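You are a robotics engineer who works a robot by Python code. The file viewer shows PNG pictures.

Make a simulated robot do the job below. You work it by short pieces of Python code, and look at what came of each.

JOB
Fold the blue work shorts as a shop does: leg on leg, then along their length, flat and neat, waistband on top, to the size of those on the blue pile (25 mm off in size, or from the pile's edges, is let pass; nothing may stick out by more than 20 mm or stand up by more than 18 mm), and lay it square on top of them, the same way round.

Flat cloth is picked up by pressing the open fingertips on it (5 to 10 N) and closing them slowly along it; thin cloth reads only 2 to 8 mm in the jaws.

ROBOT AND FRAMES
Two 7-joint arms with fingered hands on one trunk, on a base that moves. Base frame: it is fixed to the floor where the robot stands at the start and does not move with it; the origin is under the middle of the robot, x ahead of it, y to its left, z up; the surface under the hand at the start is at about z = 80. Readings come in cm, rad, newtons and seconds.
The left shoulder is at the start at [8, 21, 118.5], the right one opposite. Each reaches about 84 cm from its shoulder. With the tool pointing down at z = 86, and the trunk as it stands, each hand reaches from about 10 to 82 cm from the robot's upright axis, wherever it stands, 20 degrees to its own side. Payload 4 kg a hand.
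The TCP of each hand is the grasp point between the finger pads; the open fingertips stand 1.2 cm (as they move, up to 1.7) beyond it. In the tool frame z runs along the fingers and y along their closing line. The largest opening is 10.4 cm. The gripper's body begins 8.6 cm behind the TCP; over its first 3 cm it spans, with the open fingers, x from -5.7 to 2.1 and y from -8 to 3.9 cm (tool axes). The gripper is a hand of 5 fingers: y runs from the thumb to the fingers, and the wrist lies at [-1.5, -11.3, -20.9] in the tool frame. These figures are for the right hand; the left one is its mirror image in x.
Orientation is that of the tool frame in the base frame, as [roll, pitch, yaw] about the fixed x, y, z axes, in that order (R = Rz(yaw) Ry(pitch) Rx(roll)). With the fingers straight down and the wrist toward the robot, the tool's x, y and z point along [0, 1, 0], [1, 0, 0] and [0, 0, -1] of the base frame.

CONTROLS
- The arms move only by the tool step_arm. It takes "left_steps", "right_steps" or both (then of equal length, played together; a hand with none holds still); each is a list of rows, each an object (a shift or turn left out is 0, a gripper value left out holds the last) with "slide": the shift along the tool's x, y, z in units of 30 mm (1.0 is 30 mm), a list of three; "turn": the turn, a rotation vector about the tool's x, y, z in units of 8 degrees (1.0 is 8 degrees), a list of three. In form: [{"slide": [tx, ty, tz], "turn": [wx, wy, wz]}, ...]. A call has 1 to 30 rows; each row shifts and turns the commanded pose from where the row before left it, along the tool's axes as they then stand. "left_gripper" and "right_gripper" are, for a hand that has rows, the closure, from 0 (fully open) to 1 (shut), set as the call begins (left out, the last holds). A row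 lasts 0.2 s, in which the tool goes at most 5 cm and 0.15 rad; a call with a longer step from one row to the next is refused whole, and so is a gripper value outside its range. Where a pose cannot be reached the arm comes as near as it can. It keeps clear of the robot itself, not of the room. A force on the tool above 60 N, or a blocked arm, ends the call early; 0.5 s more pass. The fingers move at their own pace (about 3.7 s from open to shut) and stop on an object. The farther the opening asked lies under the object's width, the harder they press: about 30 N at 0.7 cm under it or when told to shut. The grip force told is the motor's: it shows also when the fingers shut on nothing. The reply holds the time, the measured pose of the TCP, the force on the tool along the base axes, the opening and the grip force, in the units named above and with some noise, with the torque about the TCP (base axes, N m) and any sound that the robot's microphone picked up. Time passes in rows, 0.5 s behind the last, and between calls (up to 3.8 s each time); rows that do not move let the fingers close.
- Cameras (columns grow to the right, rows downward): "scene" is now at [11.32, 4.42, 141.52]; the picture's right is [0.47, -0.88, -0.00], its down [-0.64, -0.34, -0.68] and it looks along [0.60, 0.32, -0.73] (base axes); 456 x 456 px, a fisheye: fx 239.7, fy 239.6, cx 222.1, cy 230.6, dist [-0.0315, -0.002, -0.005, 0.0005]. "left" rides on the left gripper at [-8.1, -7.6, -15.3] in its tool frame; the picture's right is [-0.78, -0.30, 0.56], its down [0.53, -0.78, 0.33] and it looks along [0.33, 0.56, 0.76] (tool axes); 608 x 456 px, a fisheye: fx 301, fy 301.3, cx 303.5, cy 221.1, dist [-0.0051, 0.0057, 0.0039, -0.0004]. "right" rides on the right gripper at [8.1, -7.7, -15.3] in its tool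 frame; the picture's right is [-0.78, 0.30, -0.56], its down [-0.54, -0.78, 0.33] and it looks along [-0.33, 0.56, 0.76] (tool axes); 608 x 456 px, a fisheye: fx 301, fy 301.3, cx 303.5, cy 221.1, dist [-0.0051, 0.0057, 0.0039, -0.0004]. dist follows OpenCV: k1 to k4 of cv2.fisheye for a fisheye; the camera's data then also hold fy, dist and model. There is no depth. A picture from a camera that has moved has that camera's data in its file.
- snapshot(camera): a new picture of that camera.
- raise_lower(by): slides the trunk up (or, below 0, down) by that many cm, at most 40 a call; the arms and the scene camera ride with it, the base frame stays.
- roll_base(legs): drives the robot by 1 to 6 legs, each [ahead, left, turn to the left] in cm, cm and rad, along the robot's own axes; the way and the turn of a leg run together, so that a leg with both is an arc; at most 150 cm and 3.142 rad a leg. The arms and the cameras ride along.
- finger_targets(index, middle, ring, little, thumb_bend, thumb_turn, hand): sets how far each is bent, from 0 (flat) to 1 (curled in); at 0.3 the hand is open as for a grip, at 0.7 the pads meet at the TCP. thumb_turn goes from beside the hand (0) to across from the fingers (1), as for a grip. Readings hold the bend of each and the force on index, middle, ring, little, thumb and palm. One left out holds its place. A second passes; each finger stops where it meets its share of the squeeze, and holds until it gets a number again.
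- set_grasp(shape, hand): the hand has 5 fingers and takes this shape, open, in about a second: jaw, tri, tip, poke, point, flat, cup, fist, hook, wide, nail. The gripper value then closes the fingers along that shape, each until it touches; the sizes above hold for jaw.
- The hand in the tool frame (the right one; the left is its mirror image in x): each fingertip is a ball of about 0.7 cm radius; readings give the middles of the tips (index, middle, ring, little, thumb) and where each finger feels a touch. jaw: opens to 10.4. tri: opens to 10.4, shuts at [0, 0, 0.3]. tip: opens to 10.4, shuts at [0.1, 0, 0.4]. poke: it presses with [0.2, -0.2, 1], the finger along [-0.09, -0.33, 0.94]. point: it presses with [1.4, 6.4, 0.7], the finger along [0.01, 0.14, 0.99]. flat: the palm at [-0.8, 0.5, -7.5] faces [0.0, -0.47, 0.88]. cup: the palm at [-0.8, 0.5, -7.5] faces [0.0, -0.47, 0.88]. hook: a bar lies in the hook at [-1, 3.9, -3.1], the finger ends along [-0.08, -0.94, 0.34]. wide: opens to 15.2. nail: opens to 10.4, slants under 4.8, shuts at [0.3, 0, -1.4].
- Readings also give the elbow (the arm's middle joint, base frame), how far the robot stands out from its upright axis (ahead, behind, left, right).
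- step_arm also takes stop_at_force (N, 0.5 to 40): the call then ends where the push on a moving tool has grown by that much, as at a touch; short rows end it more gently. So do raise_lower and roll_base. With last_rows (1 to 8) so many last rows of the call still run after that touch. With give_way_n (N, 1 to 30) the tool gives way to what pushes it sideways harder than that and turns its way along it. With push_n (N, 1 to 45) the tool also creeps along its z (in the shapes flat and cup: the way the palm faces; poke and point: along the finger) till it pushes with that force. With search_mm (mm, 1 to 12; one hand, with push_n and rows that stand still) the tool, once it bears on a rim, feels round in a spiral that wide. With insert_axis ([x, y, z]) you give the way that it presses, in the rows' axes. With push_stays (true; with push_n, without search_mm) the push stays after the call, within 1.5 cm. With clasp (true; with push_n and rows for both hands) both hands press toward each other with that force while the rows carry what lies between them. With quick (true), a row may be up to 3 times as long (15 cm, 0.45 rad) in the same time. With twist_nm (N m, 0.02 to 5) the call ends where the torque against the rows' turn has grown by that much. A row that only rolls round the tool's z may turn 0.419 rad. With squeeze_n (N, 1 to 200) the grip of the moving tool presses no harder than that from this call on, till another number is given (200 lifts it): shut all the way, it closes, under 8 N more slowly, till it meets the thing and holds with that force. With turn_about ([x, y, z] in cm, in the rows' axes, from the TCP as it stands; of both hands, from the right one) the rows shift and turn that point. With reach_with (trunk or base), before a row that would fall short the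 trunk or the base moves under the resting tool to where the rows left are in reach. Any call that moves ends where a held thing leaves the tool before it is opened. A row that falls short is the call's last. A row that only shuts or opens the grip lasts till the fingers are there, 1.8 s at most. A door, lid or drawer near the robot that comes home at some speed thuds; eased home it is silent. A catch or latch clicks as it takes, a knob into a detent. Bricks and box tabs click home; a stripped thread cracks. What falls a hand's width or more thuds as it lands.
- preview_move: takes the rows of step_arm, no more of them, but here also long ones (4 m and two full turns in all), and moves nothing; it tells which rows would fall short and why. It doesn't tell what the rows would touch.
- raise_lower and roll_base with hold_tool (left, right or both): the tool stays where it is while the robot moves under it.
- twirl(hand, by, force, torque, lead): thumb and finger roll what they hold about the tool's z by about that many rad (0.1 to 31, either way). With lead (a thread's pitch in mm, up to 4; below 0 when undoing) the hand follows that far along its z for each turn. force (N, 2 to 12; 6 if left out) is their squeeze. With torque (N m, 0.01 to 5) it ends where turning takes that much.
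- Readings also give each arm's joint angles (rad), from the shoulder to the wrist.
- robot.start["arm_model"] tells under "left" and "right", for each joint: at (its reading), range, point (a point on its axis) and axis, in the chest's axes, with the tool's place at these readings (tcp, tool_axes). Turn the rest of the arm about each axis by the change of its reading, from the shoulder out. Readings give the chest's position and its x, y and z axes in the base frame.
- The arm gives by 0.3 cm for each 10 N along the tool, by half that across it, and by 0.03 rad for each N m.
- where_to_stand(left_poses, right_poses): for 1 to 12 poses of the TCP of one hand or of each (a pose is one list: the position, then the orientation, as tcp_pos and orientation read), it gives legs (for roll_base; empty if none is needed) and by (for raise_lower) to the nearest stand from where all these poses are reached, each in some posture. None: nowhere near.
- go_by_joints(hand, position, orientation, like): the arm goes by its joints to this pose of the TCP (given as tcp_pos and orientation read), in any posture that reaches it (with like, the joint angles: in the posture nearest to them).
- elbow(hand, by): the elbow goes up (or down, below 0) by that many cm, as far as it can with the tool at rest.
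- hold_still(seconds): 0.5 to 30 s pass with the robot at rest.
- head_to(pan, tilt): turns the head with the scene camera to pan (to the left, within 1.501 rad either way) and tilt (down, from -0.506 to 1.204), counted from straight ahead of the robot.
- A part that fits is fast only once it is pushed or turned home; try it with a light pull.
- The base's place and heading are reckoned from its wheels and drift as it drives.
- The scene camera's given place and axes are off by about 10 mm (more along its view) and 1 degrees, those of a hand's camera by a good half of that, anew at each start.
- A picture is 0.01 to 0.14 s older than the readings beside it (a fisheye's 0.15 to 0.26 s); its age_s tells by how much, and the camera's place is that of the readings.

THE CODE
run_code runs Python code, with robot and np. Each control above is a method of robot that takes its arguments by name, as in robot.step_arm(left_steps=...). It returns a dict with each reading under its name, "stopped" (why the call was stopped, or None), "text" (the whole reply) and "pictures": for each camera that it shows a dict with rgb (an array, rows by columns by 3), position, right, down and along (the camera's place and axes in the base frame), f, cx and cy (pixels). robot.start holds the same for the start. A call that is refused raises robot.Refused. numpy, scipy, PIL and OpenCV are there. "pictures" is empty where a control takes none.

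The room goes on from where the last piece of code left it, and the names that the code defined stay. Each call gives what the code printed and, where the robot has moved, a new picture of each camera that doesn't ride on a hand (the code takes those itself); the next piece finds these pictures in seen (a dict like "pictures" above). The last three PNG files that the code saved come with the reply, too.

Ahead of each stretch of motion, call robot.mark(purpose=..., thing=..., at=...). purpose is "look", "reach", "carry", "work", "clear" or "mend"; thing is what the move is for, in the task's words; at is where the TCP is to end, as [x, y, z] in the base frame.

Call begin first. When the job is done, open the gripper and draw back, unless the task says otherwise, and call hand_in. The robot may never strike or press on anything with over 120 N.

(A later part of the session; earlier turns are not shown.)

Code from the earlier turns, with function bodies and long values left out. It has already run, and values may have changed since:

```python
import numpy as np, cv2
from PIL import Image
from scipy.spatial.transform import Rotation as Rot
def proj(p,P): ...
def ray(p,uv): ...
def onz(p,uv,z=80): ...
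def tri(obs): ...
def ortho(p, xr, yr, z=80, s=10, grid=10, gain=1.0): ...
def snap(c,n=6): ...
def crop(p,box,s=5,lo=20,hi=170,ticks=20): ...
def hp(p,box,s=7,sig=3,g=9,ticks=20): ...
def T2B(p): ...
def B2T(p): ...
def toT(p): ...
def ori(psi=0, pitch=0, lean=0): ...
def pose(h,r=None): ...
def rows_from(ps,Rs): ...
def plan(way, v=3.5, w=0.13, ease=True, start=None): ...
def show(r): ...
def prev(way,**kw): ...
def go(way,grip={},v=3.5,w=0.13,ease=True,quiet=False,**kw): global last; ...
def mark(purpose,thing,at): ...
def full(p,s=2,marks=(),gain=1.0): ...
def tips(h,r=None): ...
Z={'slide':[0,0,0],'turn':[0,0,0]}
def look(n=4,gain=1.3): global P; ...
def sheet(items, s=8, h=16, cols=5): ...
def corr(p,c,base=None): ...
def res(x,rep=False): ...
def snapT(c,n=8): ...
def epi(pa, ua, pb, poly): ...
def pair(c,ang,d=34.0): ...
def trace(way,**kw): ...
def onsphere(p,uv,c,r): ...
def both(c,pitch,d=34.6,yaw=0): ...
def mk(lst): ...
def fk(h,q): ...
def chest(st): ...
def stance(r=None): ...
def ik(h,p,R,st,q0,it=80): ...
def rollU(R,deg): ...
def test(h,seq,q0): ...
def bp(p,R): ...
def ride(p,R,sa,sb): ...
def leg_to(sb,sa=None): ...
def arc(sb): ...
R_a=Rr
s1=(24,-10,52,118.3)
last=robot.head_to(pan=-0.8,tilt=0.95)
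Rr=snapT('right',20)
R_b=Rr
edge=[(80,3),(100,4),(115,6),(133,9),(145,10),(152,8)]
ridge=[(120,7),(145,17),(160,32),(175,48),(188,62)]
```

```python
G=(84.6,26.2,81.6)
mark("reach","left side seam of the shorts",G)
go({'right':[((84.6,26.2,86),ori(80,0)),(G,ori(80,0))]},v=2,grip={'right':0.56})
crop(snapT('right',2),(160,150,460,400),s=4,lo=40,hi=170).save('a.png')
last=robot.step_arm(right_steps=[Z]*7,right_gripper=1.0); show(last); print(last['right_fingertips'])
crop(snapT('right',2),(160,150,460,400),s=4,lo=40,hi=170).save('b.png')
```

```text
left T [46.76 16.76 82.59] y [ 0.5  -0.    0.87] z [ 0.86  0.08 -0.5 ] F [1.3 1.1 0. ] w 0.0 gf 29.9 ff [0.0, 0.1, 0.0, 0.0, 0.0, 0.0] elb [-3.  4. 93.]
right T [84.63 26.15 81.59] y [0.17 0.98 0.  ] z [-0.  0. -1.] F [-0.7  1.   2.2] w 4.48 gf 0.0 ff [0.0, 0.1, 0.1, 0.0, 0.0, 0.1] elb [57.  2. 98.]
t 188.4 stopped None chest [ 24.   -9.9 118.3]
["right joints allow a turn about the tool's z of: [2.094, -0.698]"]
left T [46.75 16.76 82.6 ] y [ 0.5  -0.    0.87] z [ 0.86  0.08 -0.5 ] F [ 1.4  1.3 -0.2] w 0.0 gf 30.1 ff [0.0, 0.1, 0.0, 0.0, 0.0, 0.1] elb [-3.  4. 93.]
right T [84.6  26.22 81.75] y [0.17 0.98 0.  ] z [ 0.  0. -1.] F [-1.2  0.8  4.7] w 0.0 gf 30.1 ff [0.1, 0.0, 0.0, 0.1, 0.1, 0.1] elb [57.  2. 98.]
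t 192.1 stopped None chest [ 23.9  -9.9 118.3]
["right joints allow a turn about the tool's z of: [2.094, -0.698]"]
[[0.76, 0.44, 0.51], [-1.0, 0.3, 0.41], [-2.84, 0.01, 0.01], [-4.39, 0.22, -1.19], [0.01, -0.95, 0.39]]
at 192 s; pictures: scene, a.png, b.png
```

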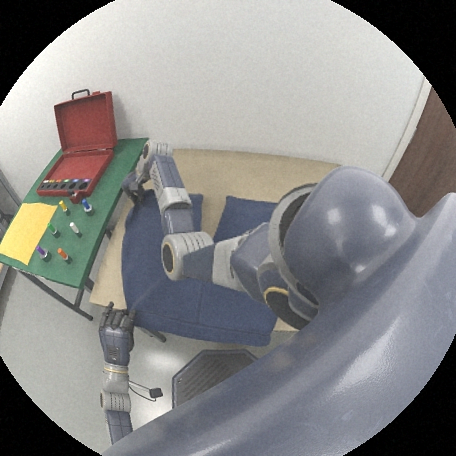

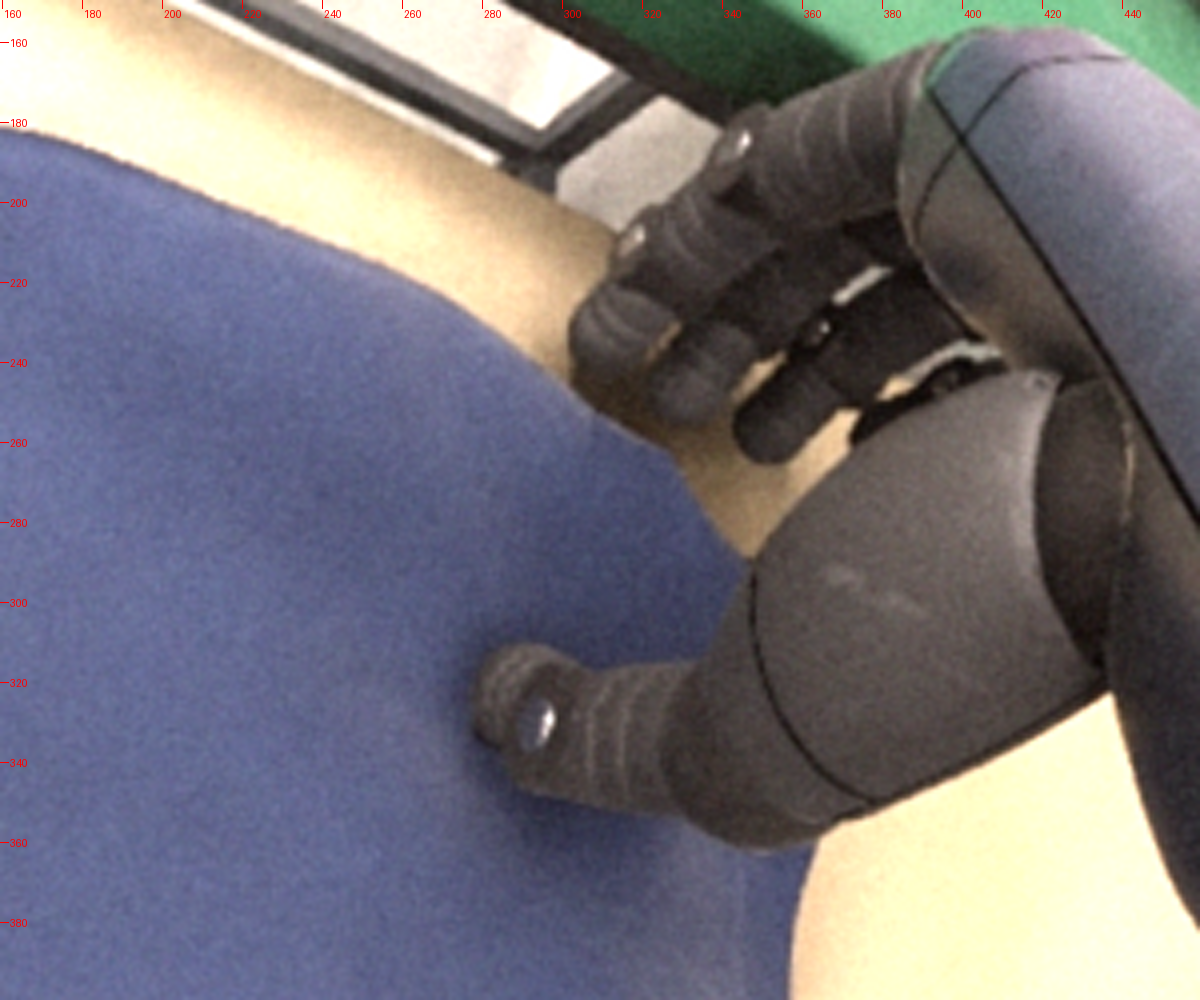

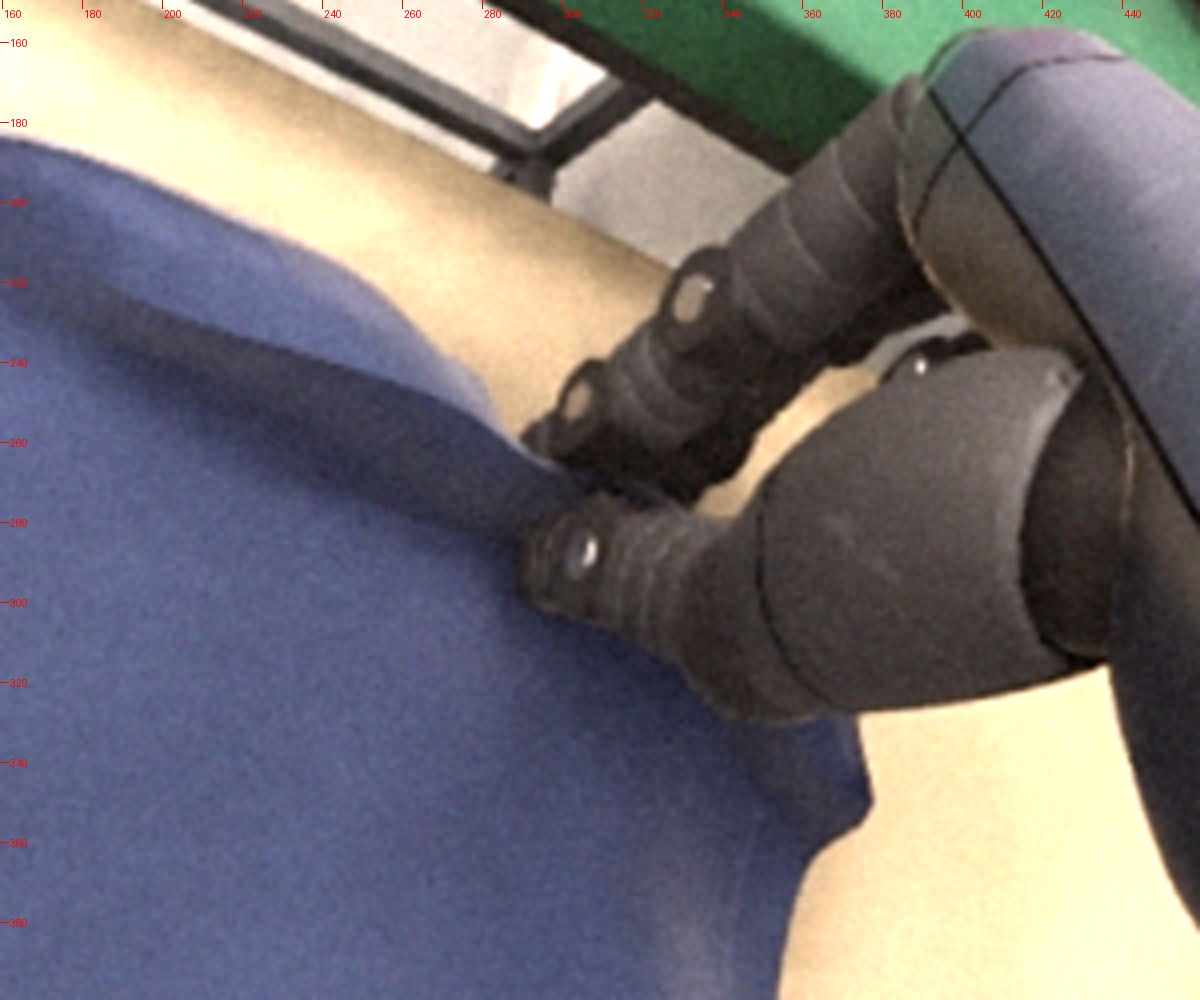

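```python
def roll(R,deg): return R@Rot.from_euler('z',deg,degrees=True).as_matrix()
way={'left':[((46.7,15.5,87.5),roll(ori(0,64),28)),((46.6,12,91.5),roll(ori(0,68),65))],
     'right':[((84.8,25,89),ori(82,3)),((85,19.5,97),ori(86,10))]}
prev(way,v=2,w=0.12)
```

```text
11 rows: every row is in reach
left fingertips at the last pose, as now bent (base frame): [[39.2, 27.9, 90.9], [39.1, 29.3, 92.3], [39.1, 29.9, 93.7], [40.1, 27.4, 97.0], [38.6, 29.3, 90.9]]
right fingertips at the last pose, as now bent (base frame): [[70.7, 50.1, 96.4], [72.3, 50.6, 96.5], [74.2, 50.8, 96.8], [75.6, 51.2, 98.1], [71.8, 49.1, 96.3]]
at 192 s; pictures: scene
```

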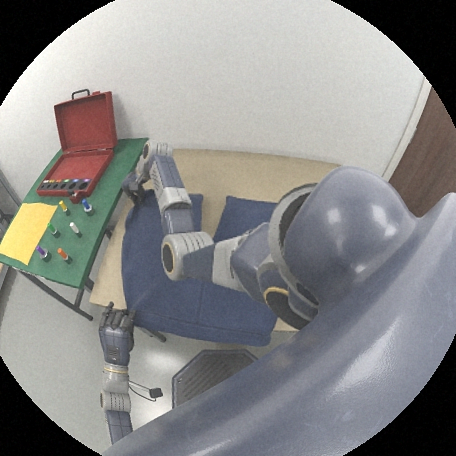

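```python
mark("work","left leg of the shorts",(85,19.5,97))
go(way,v=2,w=0.12)
print(last['left_joint angles'],last['right_joint angles'])
look(2)
```

```text
left T [46.54 11.91 91.52] y [ 0.16 -0.91  0.39] z [ 0.93 -0.   -0.37] F [ 2.5  1.3 -0.9] w 0.0 gf 29.7 ff [0.1, 0.0, 0.1, 0.1, 0.0, 0.1] elb [-2. 11. 92.]
right T [85.01 19.47 96.87] y [0.07 0.98 0.17] z [ 0.01  0.17 -0.99] F [-3.1  1.8 -0.7] w 0.0 gf 29.2 ff [0.1, 0.0, 0.1, 0.0, 0.1, 0.0] elb [ 60.   2. 100.]
t 195.6 stopped None chest [ 24.   -9.9 118.3]
["left joints allow a turn about the tool's z of: [1.571, -2.443]", "right joints allow a turn about the tool's z of: [1.222, -1.396]"]
[-1.176, -0.436, 0.745, 1.99, -1.41, 0.998, 0.709] [0.063, 0.955, 0.627, 1.307, 0.23, -1.766, -1.056]
at 196 s; pictures: scene, a.png, b.png, c.png
```

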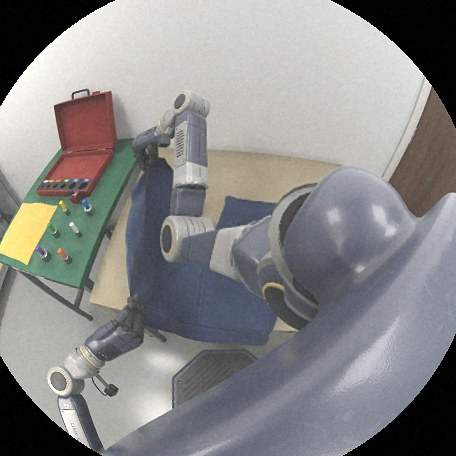

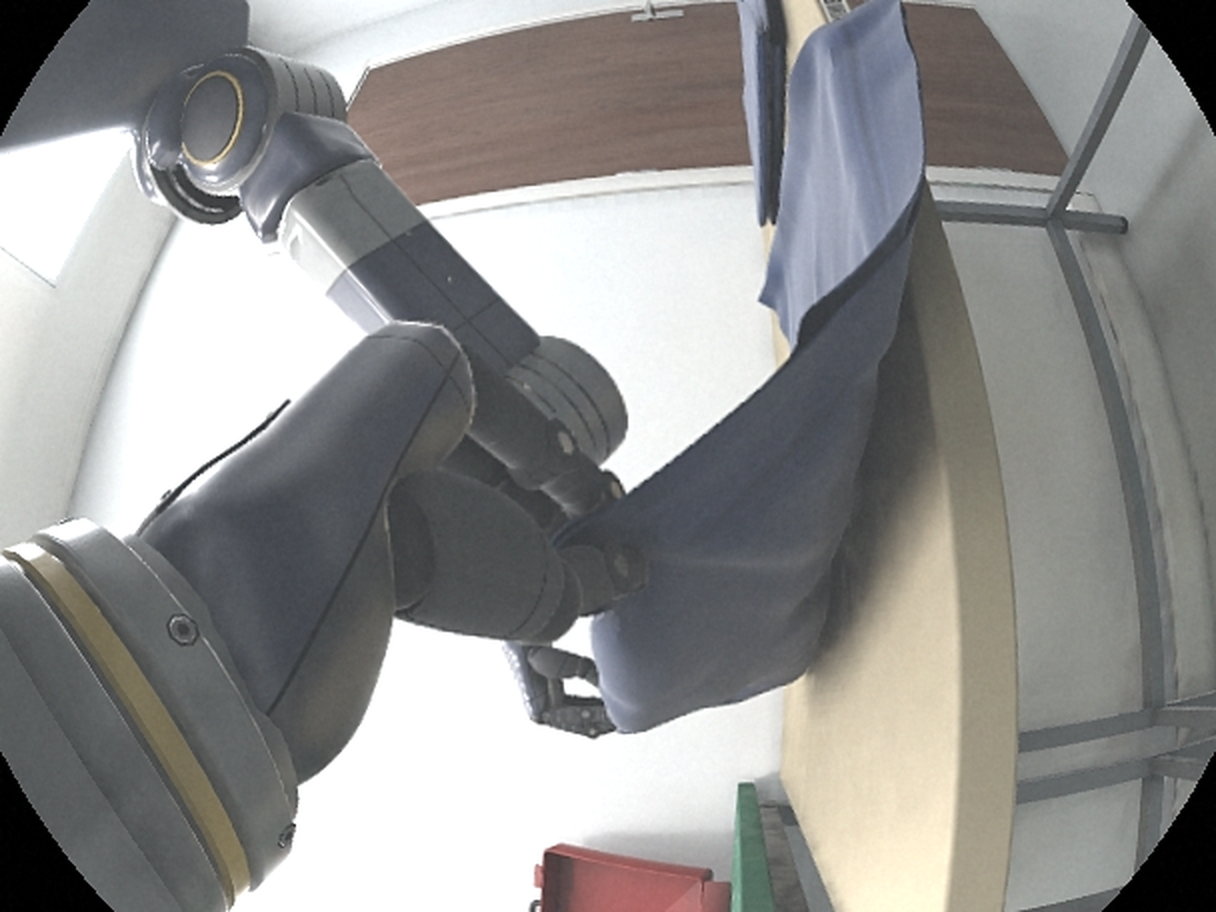

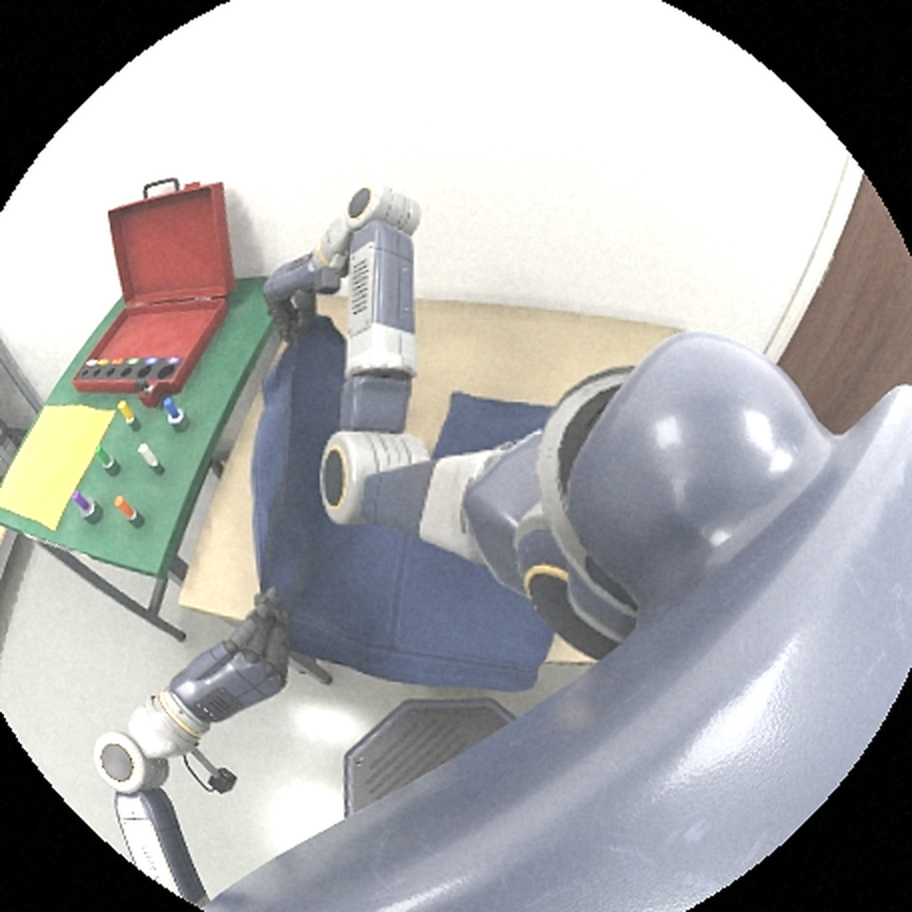

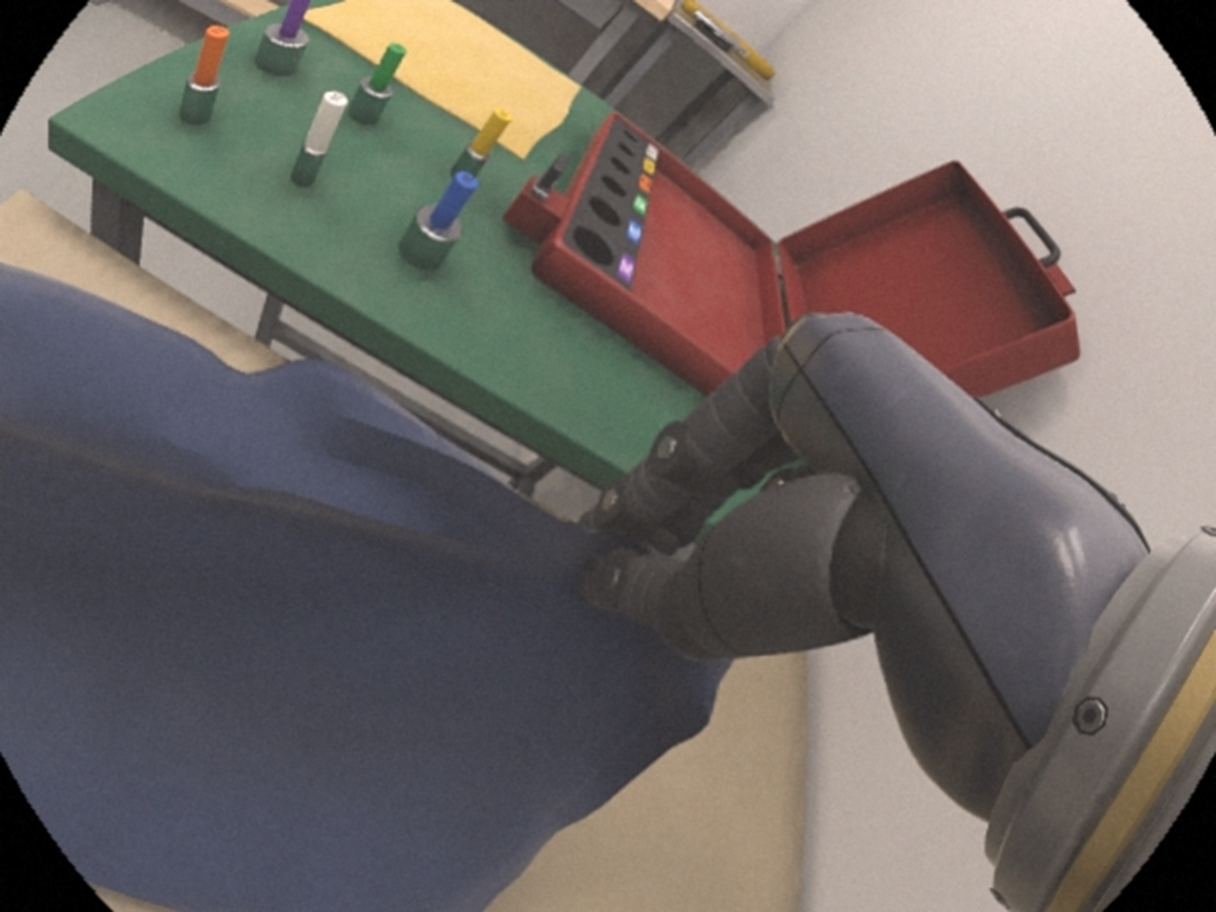

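```python
def rigid(a0,b0,a1,b1,st):
    a0,b0,a1,b1=[np.array(x[:2],float) for x in (a0,b0,a1,b1)]
    th=np.arctan2(*(b1-a1)[::-1])-np.arctan2(*(b0-a0)[::-1]); Q=Rot.from_euler('z',th).as_matrix()[:2,:2]
    p=Q@(np.array(st[:2])-(a0+b0)/2)+(a1+b1)/2
    return (float(p[0]),float(p[1]),float(st[2]+np.degrees(th)),float(st[3]))
s2=rigid(pose('left')[0],pose('right')[0],(46.2,-11.6),(85,-18.6),stance()); print(np.round(s2,1),arc(s2))
for h in ('left','right'): print(h,np.round(ride(*pose(h),stance(),s2)[0],1))
test('left',[(*ride(*pose('left'),stance(),s2),s2),((46,-14.5,88),roll(ori(-10,70),105),s2),((45.9,-16,83.6),roll(ori(-10,70),140),s2)],last['left_joint angles'])
test('right',[(*ride(*pose('right'),stance(),s2),s2),((85,-24,91),ori(80,25),s2),((85,-26.8,83.5),ori(88,30),s2)],last['right_joint angles']);
```

```text
[ 17.4 -23.7  31.1 118.3] [-14.232942382117521, -5.942227498995285, -0.37247757060176756]
left [ 46.3 -11.6  91.5]
right [ 84.9 -18.6  96.9]
left [ 46. -12.  92.] (17.371238457423253, -23.71911016690649, 31.08582482872651, 118.3) err 0.0 0.00 q [-1.  -0.4  0.6  2.  -1.5  1.1  0.7] elb [ 2.  2. 91.] wr(rob) [ 27.  18. -22.] cam(rob) [ 23.  12. -31.]
left [ 46. -14.  88.] (17.371238457423253, -23.71911016690649, 31.08582482872651, 118.3) err 0.0 0.00 q [-0.9 -0.4  0.3  2.1 -2.2  1.   0.6] elb [ 1.  3. 91.] wr(rob) [ 23.  13. -19.] cam(rob) [ 23.  11. -31.]
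left [ 46. -16.  84.] (17.371238457423253, -23.71911016690649, 31.08582482872651, 118.3) err 0.0 0.00 q [-1.  -0.3  0.1  2.1 -2.8  1.1  0.6] elb [ 4.  2. 90.] wr(rob) [ 20.   7. -18.] cam(rob) [ 25.  10. -29.]
right [ 85. -19.  97.] (17.371238457423253, -23.71911016690649, 31.08582482872651, 118.3) err 0.0 0.00 q [ 0.3  0.9  0.2  1.3  0.5 -1.7 -0.9] elb [ 56. -32.  98.] wr(rob) [ 49. -40.  -3.] cam(rob) [ 48. -29.  -8.]
right [ 85 -24  91] (17.371238457423253, -23.71911016690649, 31.08582482872651, 118.3) err 0.0 0.00 q [ 0.8  0.8 -0.2  1.   1.2 -1.6 -1.3] elb [ 55. -43.  96.] wr(rob) [ 46. -51. -13.] cam(rob) [ 43. -40. -17.]
right [ 85. -27.  84.] (17.371238457423253, -23.71911016690649, 31.08582482872651, 118.3) err 0.0 0.00 q [ 0.9  0.9 -0.4  0.6  1.5 -1.6 -1.7] elb [ 56. -46.  98.] wr(rob) [ 47. -55. -22.] cam(rob) [ 42. -45. -25.]
at 196 s; pictures: none, as the robot has not moved
```

```python
mark("work","left leg of the shorts",(85,-18.6,97))
last=robot.roll_base(legs=[arc(s2)]); show(last); print(np.round(stance(),1))
look(3)
```

```text
left T [ 46.38 -11.22  91.51] y [-0.18 -0.9   0.39] z [ 0.87 -0.33 -0.37] F [ 2.1  0.9 -1.7] w 0.0 gf 30.2 ff [0.1, 0.0, 0.1, 0.0, 0.0, 0.1] elb [ 1.  6. 92.]
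right T [ 85.01 -17.95  96.84] y [0.42 0.89 0.17] z [ 0.07  0.15 -0.99] F [-0.4 -0.4 -0.6] w 0.0 gf 30.0 ff [0.1, 0.1, 0.0, 0.0, 0.0, 0.0] elb [ 55. -25. 100.]
t 197.9 stopped None chest [ 17.5 -23.5 118.3]
[ 17.5 -23.5  31.2 118.3]
at 198 s; pictures: scene, a.png, b.png, c.png
```

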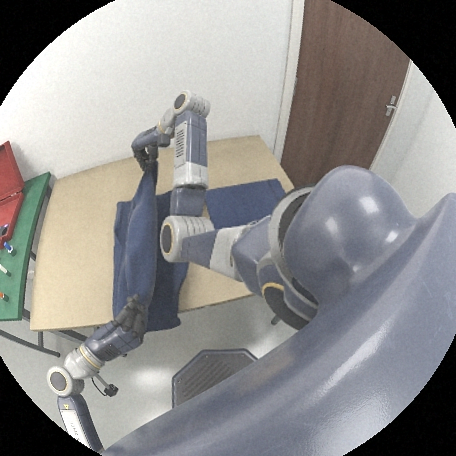

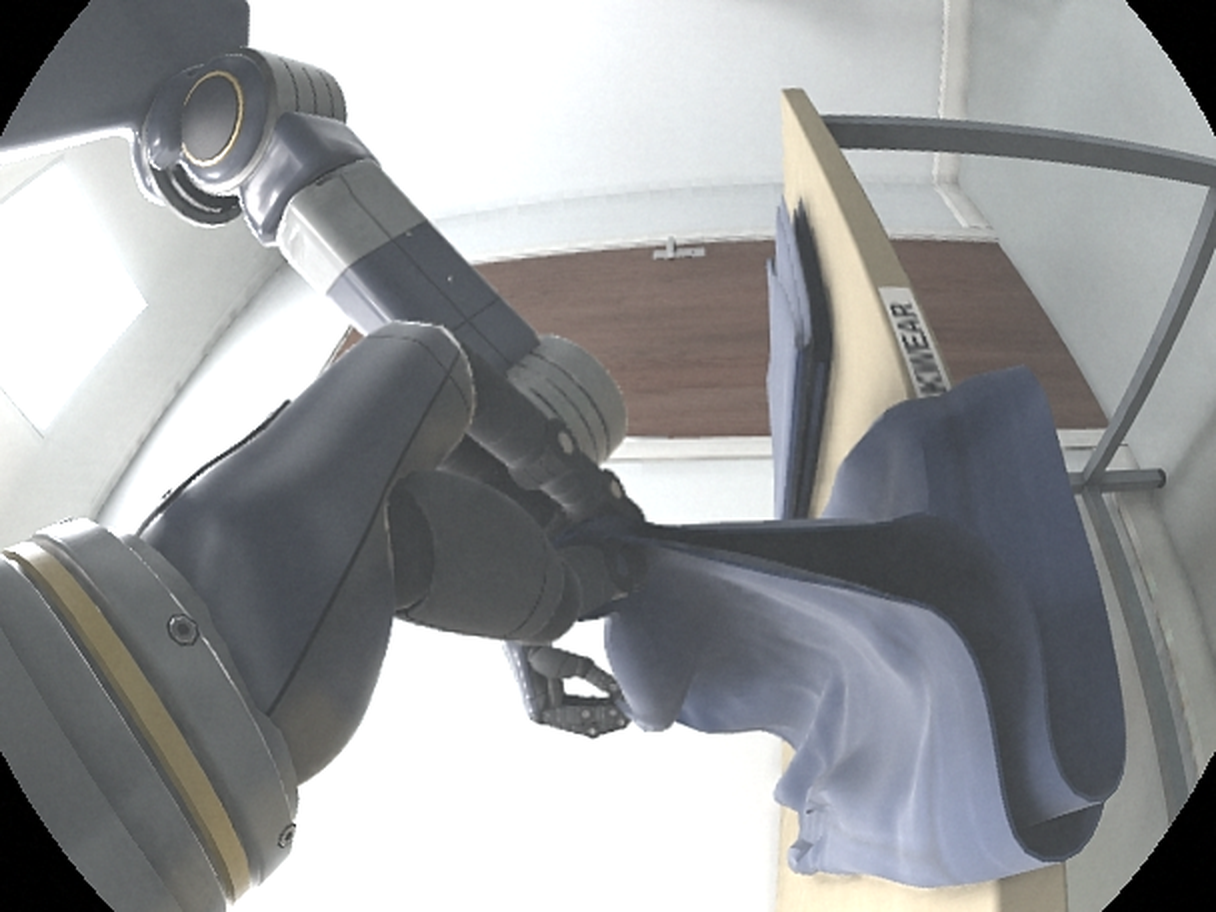

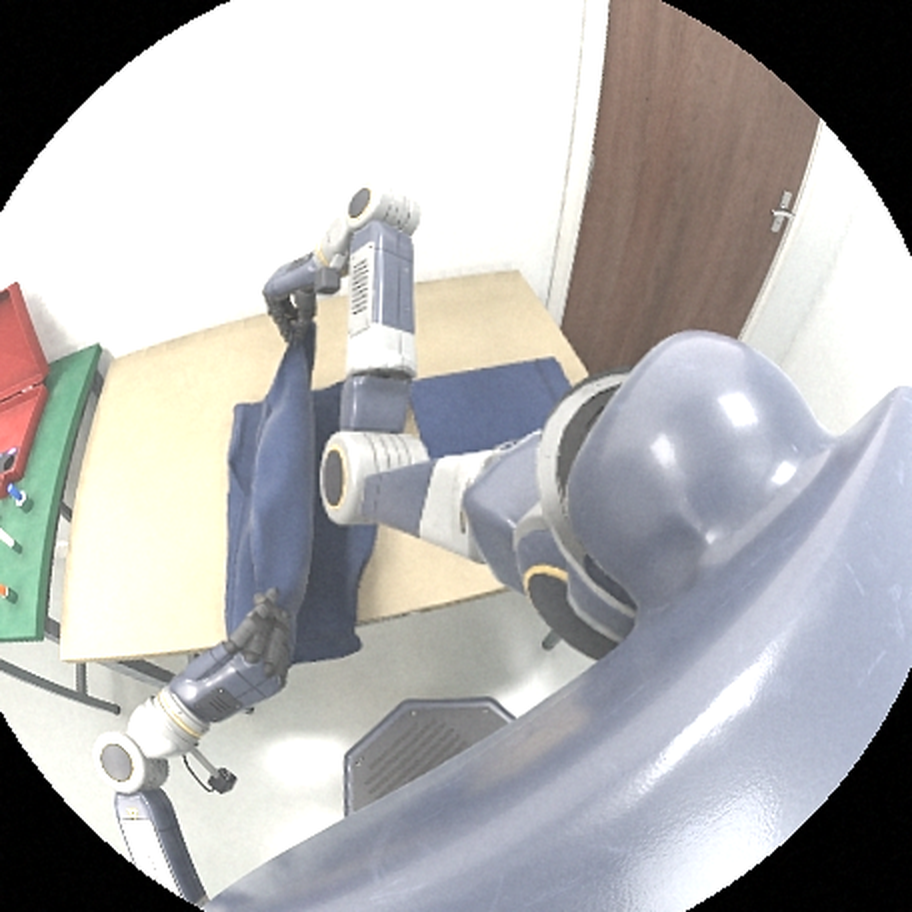

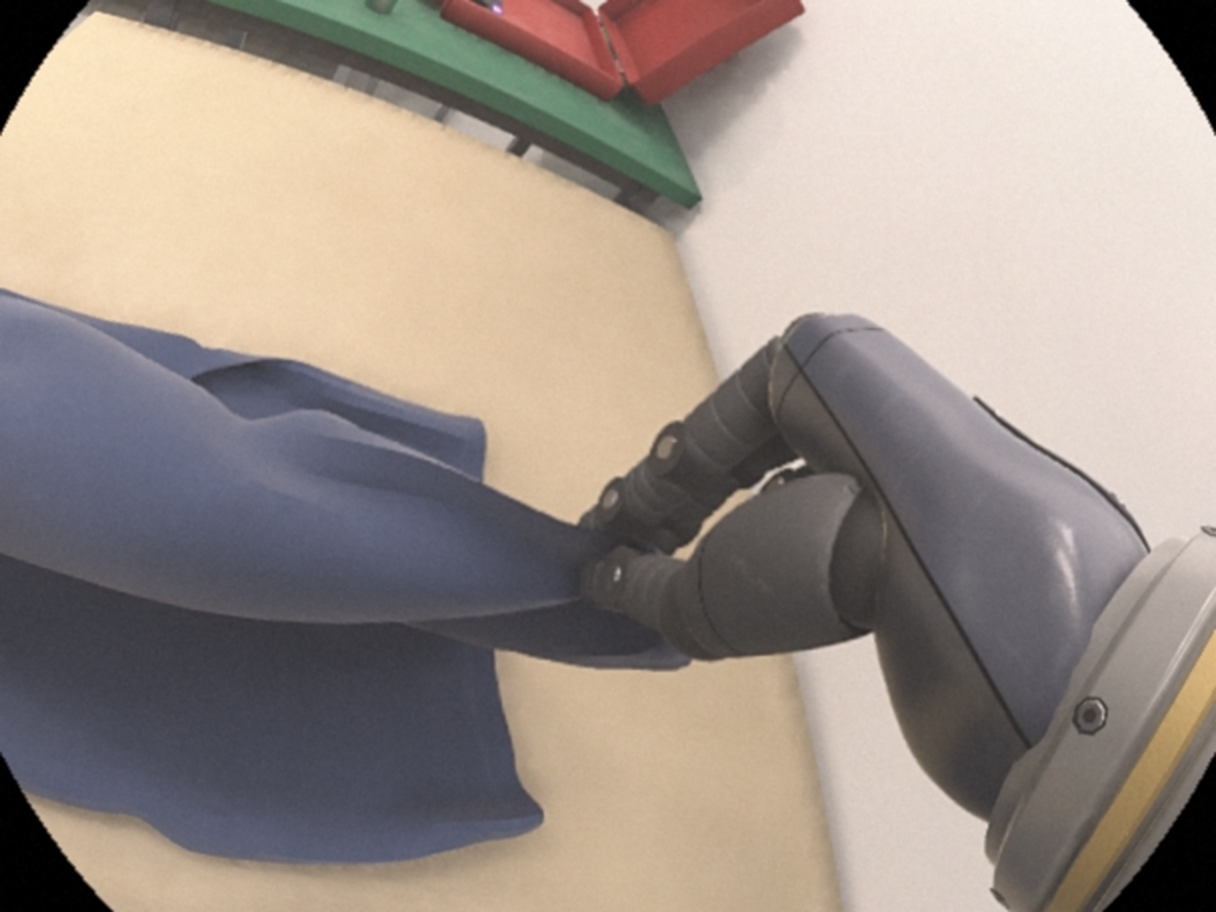

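```python
P={c:snapT(c,8) for c in ['scene','left','right']}
ortho(P['scene'],(35,100),(-45,20),z=80.7,s=14,grid=5,gain=1.8).save('a.png')
ortho(P['right'],(55,100),(-40,10),z=80.9,s=16,grid=5,gain=1.4).save('b.png')
L,S=P['left'],P['scene']
print('W2',tri([(L,(512,184)),(S,(180,325))]))
crop(S,(95,270,200,350),s=10,lo=20,hi=150,ticks=10).save('c.png')
```

```text
W2 (array([ 44.90340538, -17.88986701,  75.77450145]), [array([-0.5,  1.7]), array([0.4, 0.4])])
at 198 s; pictures: a.png, b.png, c.png
```

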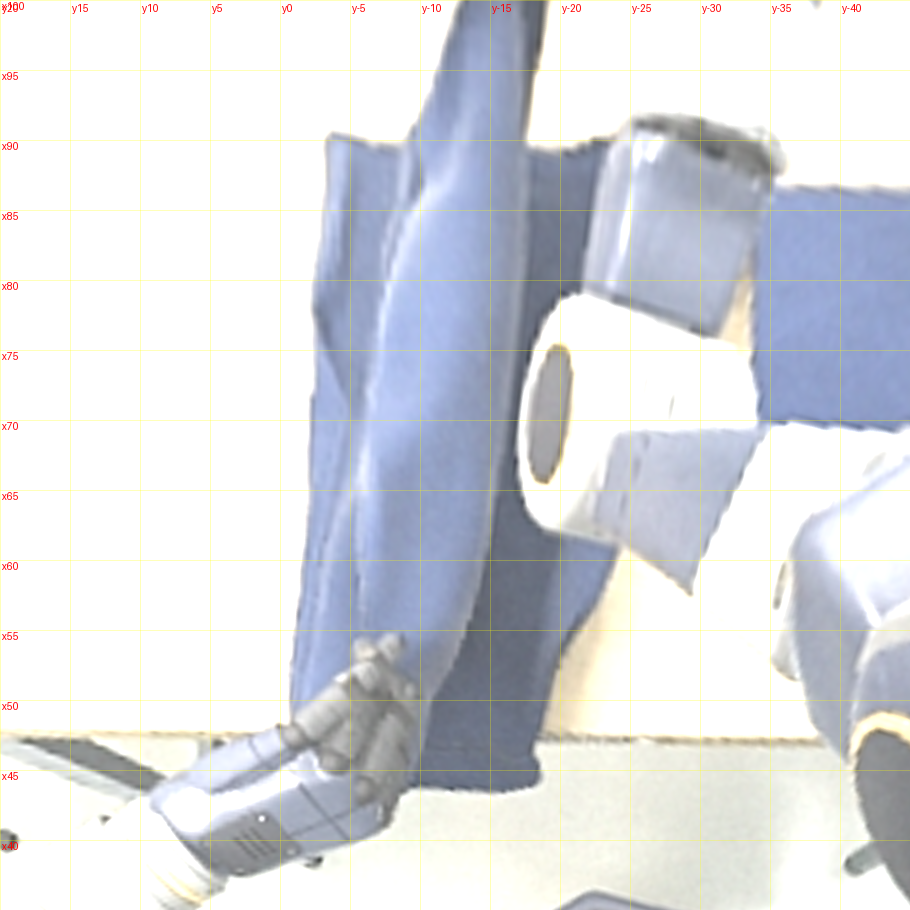

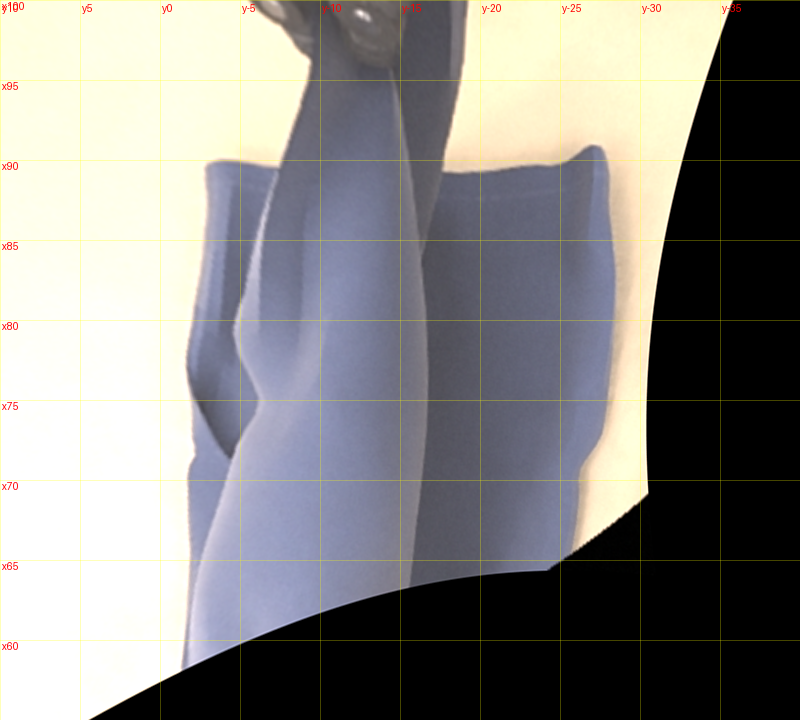

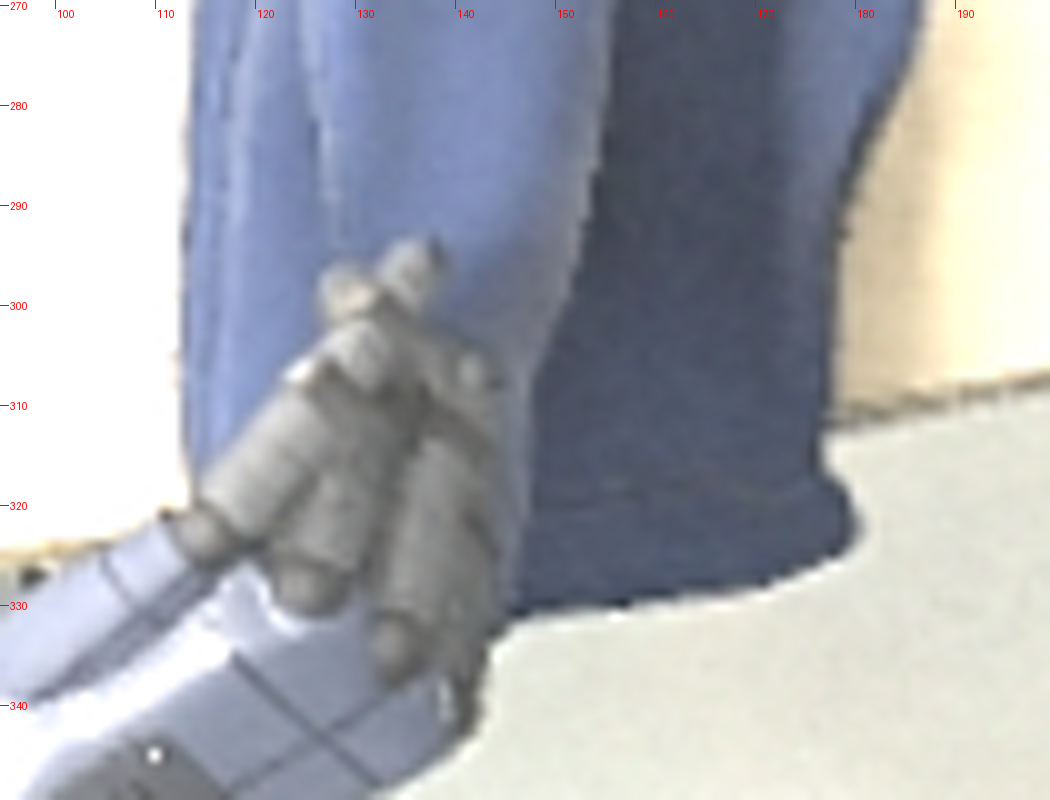

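```python
P={c:snapT(c,20) for c in ['scene','left','right']}
L,S,Rr=P['left'],P['scene'],P['right']
Image.fromarray(np.rot90(np.array(crop(L,(290,240,570,456),s=4,lo=30,hi=180)),-1)).save('a.png')
crop(S,(100,150,190,300),s=7,lo=40,hi=140,ticks=10).save('b.png')
crop(Rr,(0,130,360,340),s=4,lo=50,hi=150).save('c.png')
for uv in [(390,397),(396,433),(401,420),(405,405)]:
    d=ray(L,uv); print(uv,[np.round(L['position']+d*(u-L['position'][0])/d[0],1).tolist() for u in (72,80,90)])
```

```text
(390, 397) [[72.0, -8.0, 83.9], [80.0, -9.3, 83.3], [90.0, -10.9, 82.4]]
(396, 433) [[72.0, -3.0, 83.0], [80.0, -3.3, 82.1], [90.0, -3.7, 81.1]]
(401, 420) [[72.0, -4.7, 82.4], [80.0, -5.4, 81.4], [90.0, -6.3, 80.2]]
(405, 405) [[72.0, -6.8, 81.9], [80.0, -7.9, 80.9], [90.0, -9.2, 79.5]]
at 198 s; pictures: a.png, b.png, c.png
```

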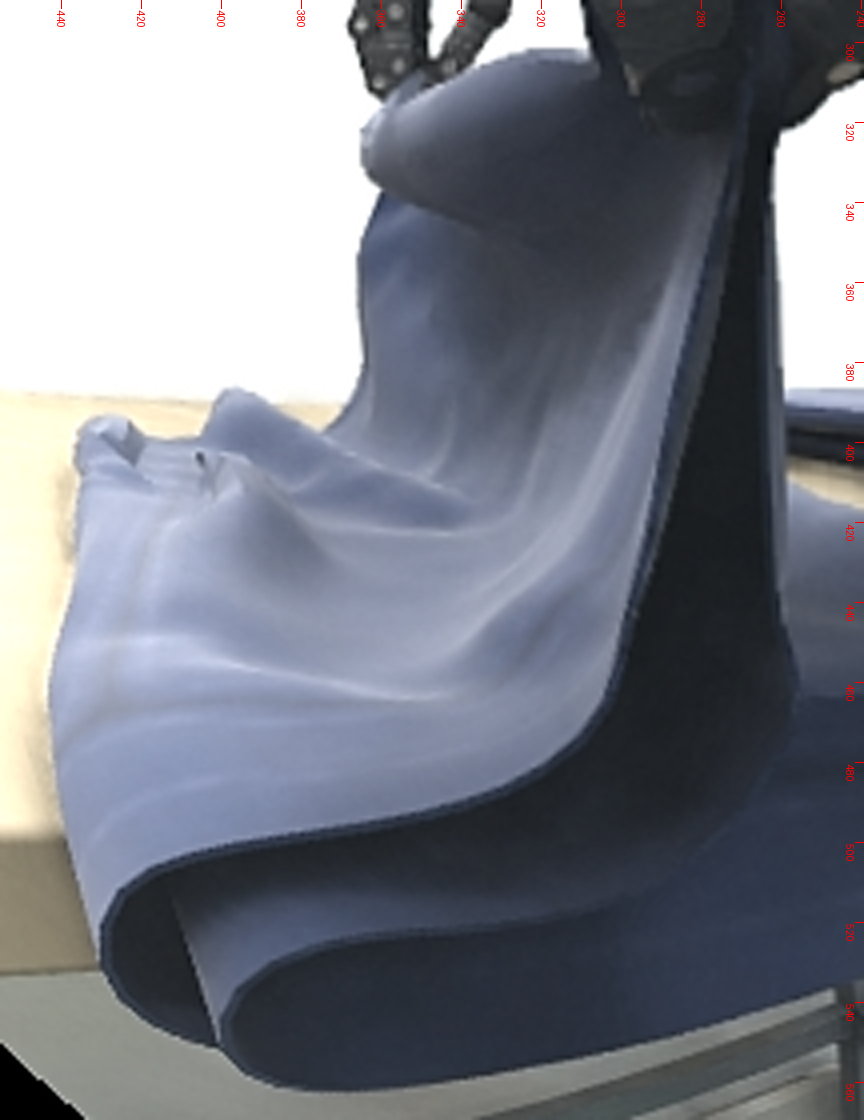

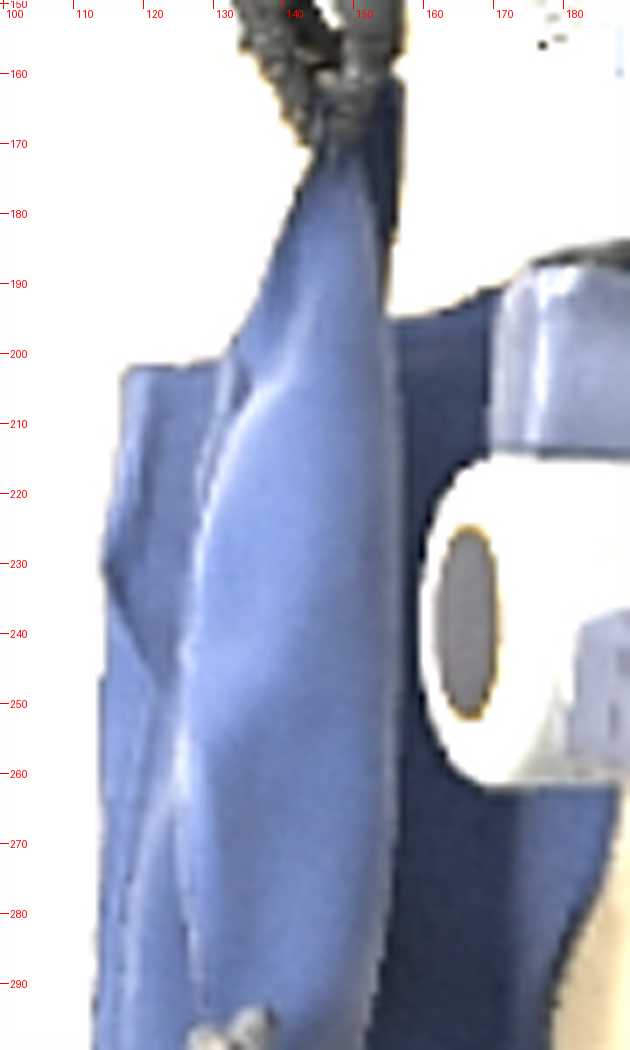

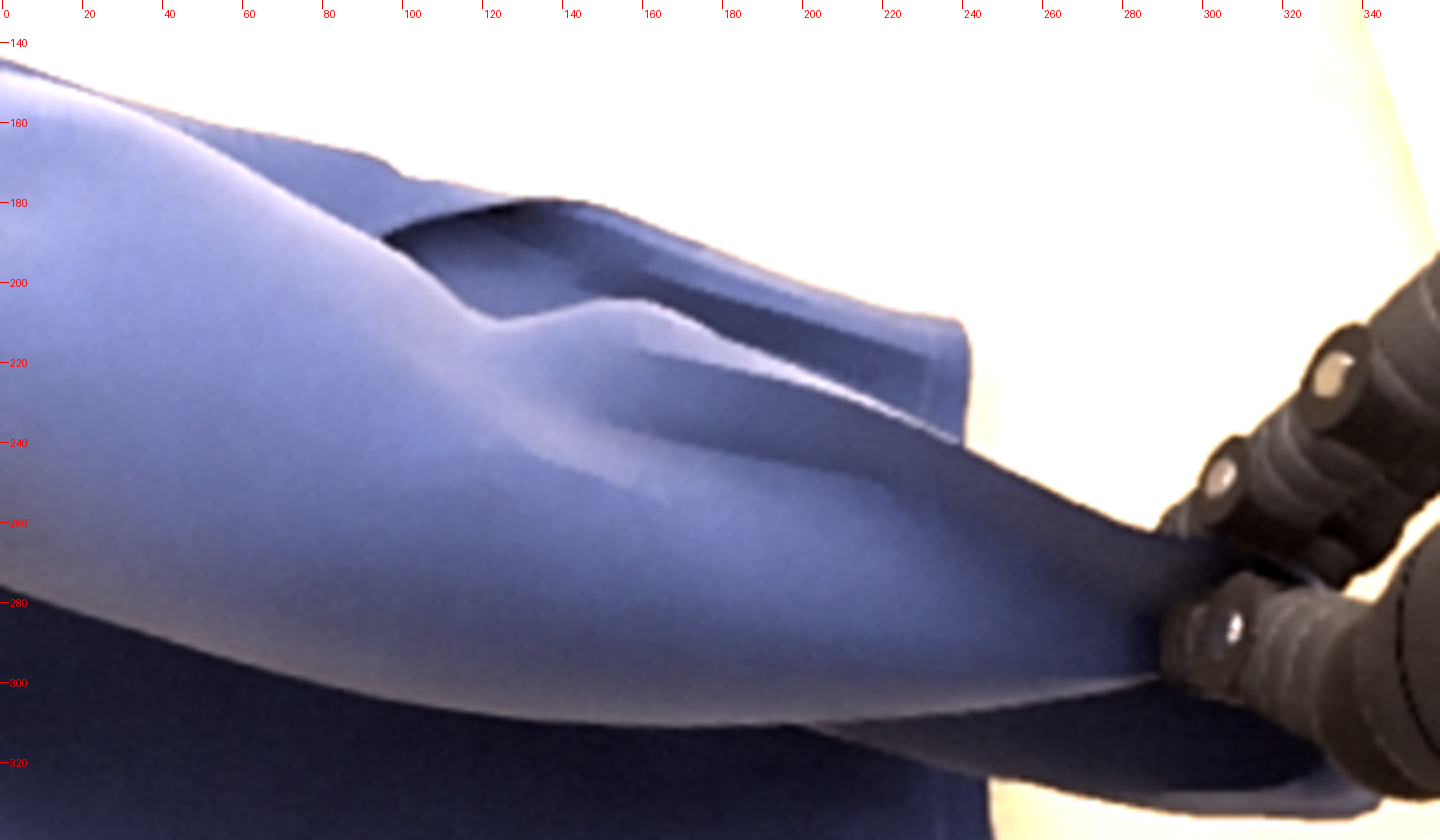

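```python
wayA={'left':[((46.2,-6,94.6),roll(ori(-15,68),70)),((46.1,1.5,95.3),roll(ori(-10,68),75))],
      'right':[((84.8,-9,103.5),ori(62,10)),((84.8,1.5,105),ori(62,10))]}
wayB={'left':wayA['left']+[((46,-6,90.8),roll(ori(-10,70),100)),((45.9,-12.3,85.3),roll(ori(-10,70),122)),((45.8,-15.6,83.6),roll(ori(-10,70),132))],
      'right':wayA['right']+[((84.7,-10,96.8),ori(70,18)),((84.5,-21,86.5),ori(82,26)),((84.3,-25.8,83.4),ori(88,30))]}
prev(wayA,v=2.5); prev(wayB,v=3.2)
```

```text
10 rows: every row is in reach
left fingertips at the last pose, as now bent (base frame): [[42.6, 18.0, 94.6], [42.8, 19.3, 96.2], [43.0, 19.6, 97.7], [43.5, 16.4, 100.5], [42.3, 19.4, 94.8]]
right fingertips at the last pose, as now bent (base frame): [[77.4, 33.6, 104.6], [79.2, 33.3, 104.7], [80.8, 32.8, 105.0], [82.3, 32.6, 106.2], [78.0, 32.4, 104.5]]
20 rows: every row is in reach
left fingertips at the last pose, as now bent (base frame): [[48.5, 2.8, 82.6], [49.1, 2.2, 84.5], [49.4, 1.1, 85.5], [48.6, -3.0, 84.7], [48.7, 3.5, 83.8]]
right fingertips at the last pose, as now bent (base frame): [[86.9, 7.9, 83.2], [88.7, 8.4, 83.2], [90.4, 8.6, 83.4], [92.0, 8.7, 84.5], [87.9, 7.1, 82.7]]
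at 198 s; pictures: scene
```

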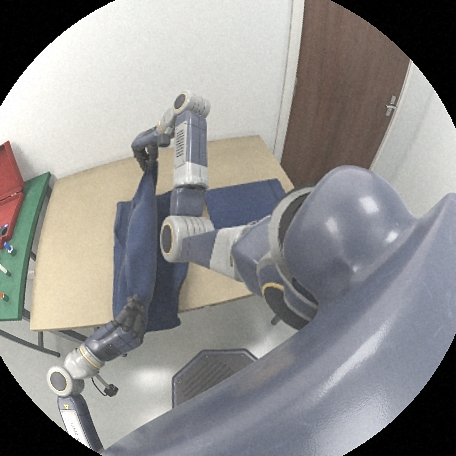

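```python
mark("mend","left leg of the shorts",(84.8,1.5,105))
go(wayA,v=2)
look(2)
Image.fromarray(np.rot90(np.array(full(P['left'],gain=1.3)),-1)).save('a.png')
ortho(P['scene'],(35,100),(-45,20),z=80.7,s=14,grid=5,gain=1.8).save('b.png')
```

```text
left T [46.06  1.56 95.34] y [-0.08 -0.97  0.24] z [ 0.91 -0.17 -0.37] F [ 1.2 -1.1  0.4] w 0.0 gf 30.0 ff [0.0, 0.0, 0.0, 0.0, 0.0, 0.0] elb [ 3.  5. 91.]
right T [ 84.75   1.47 105.03] y [0.47 0.87 0.18] z [ 0.08  0.16 -0.98] F [-0.  -0.5  1. ] w 0.0 gf 29.7 ff [0.1, 0.1, 0.0, 0.0, 0.0, 0.0] elb [ 55. -18. 106.]
t 201.5 stopped None chest [ 17.5 -23.5 118.3]
["left joints allow a turn about the tool's z of: [0.873, -2.618]", "right joints allow a turn about the tool's z of: [1.92, -0.873]"]
at 202 s; pictures: scene, c.png, a.png, b.png
```

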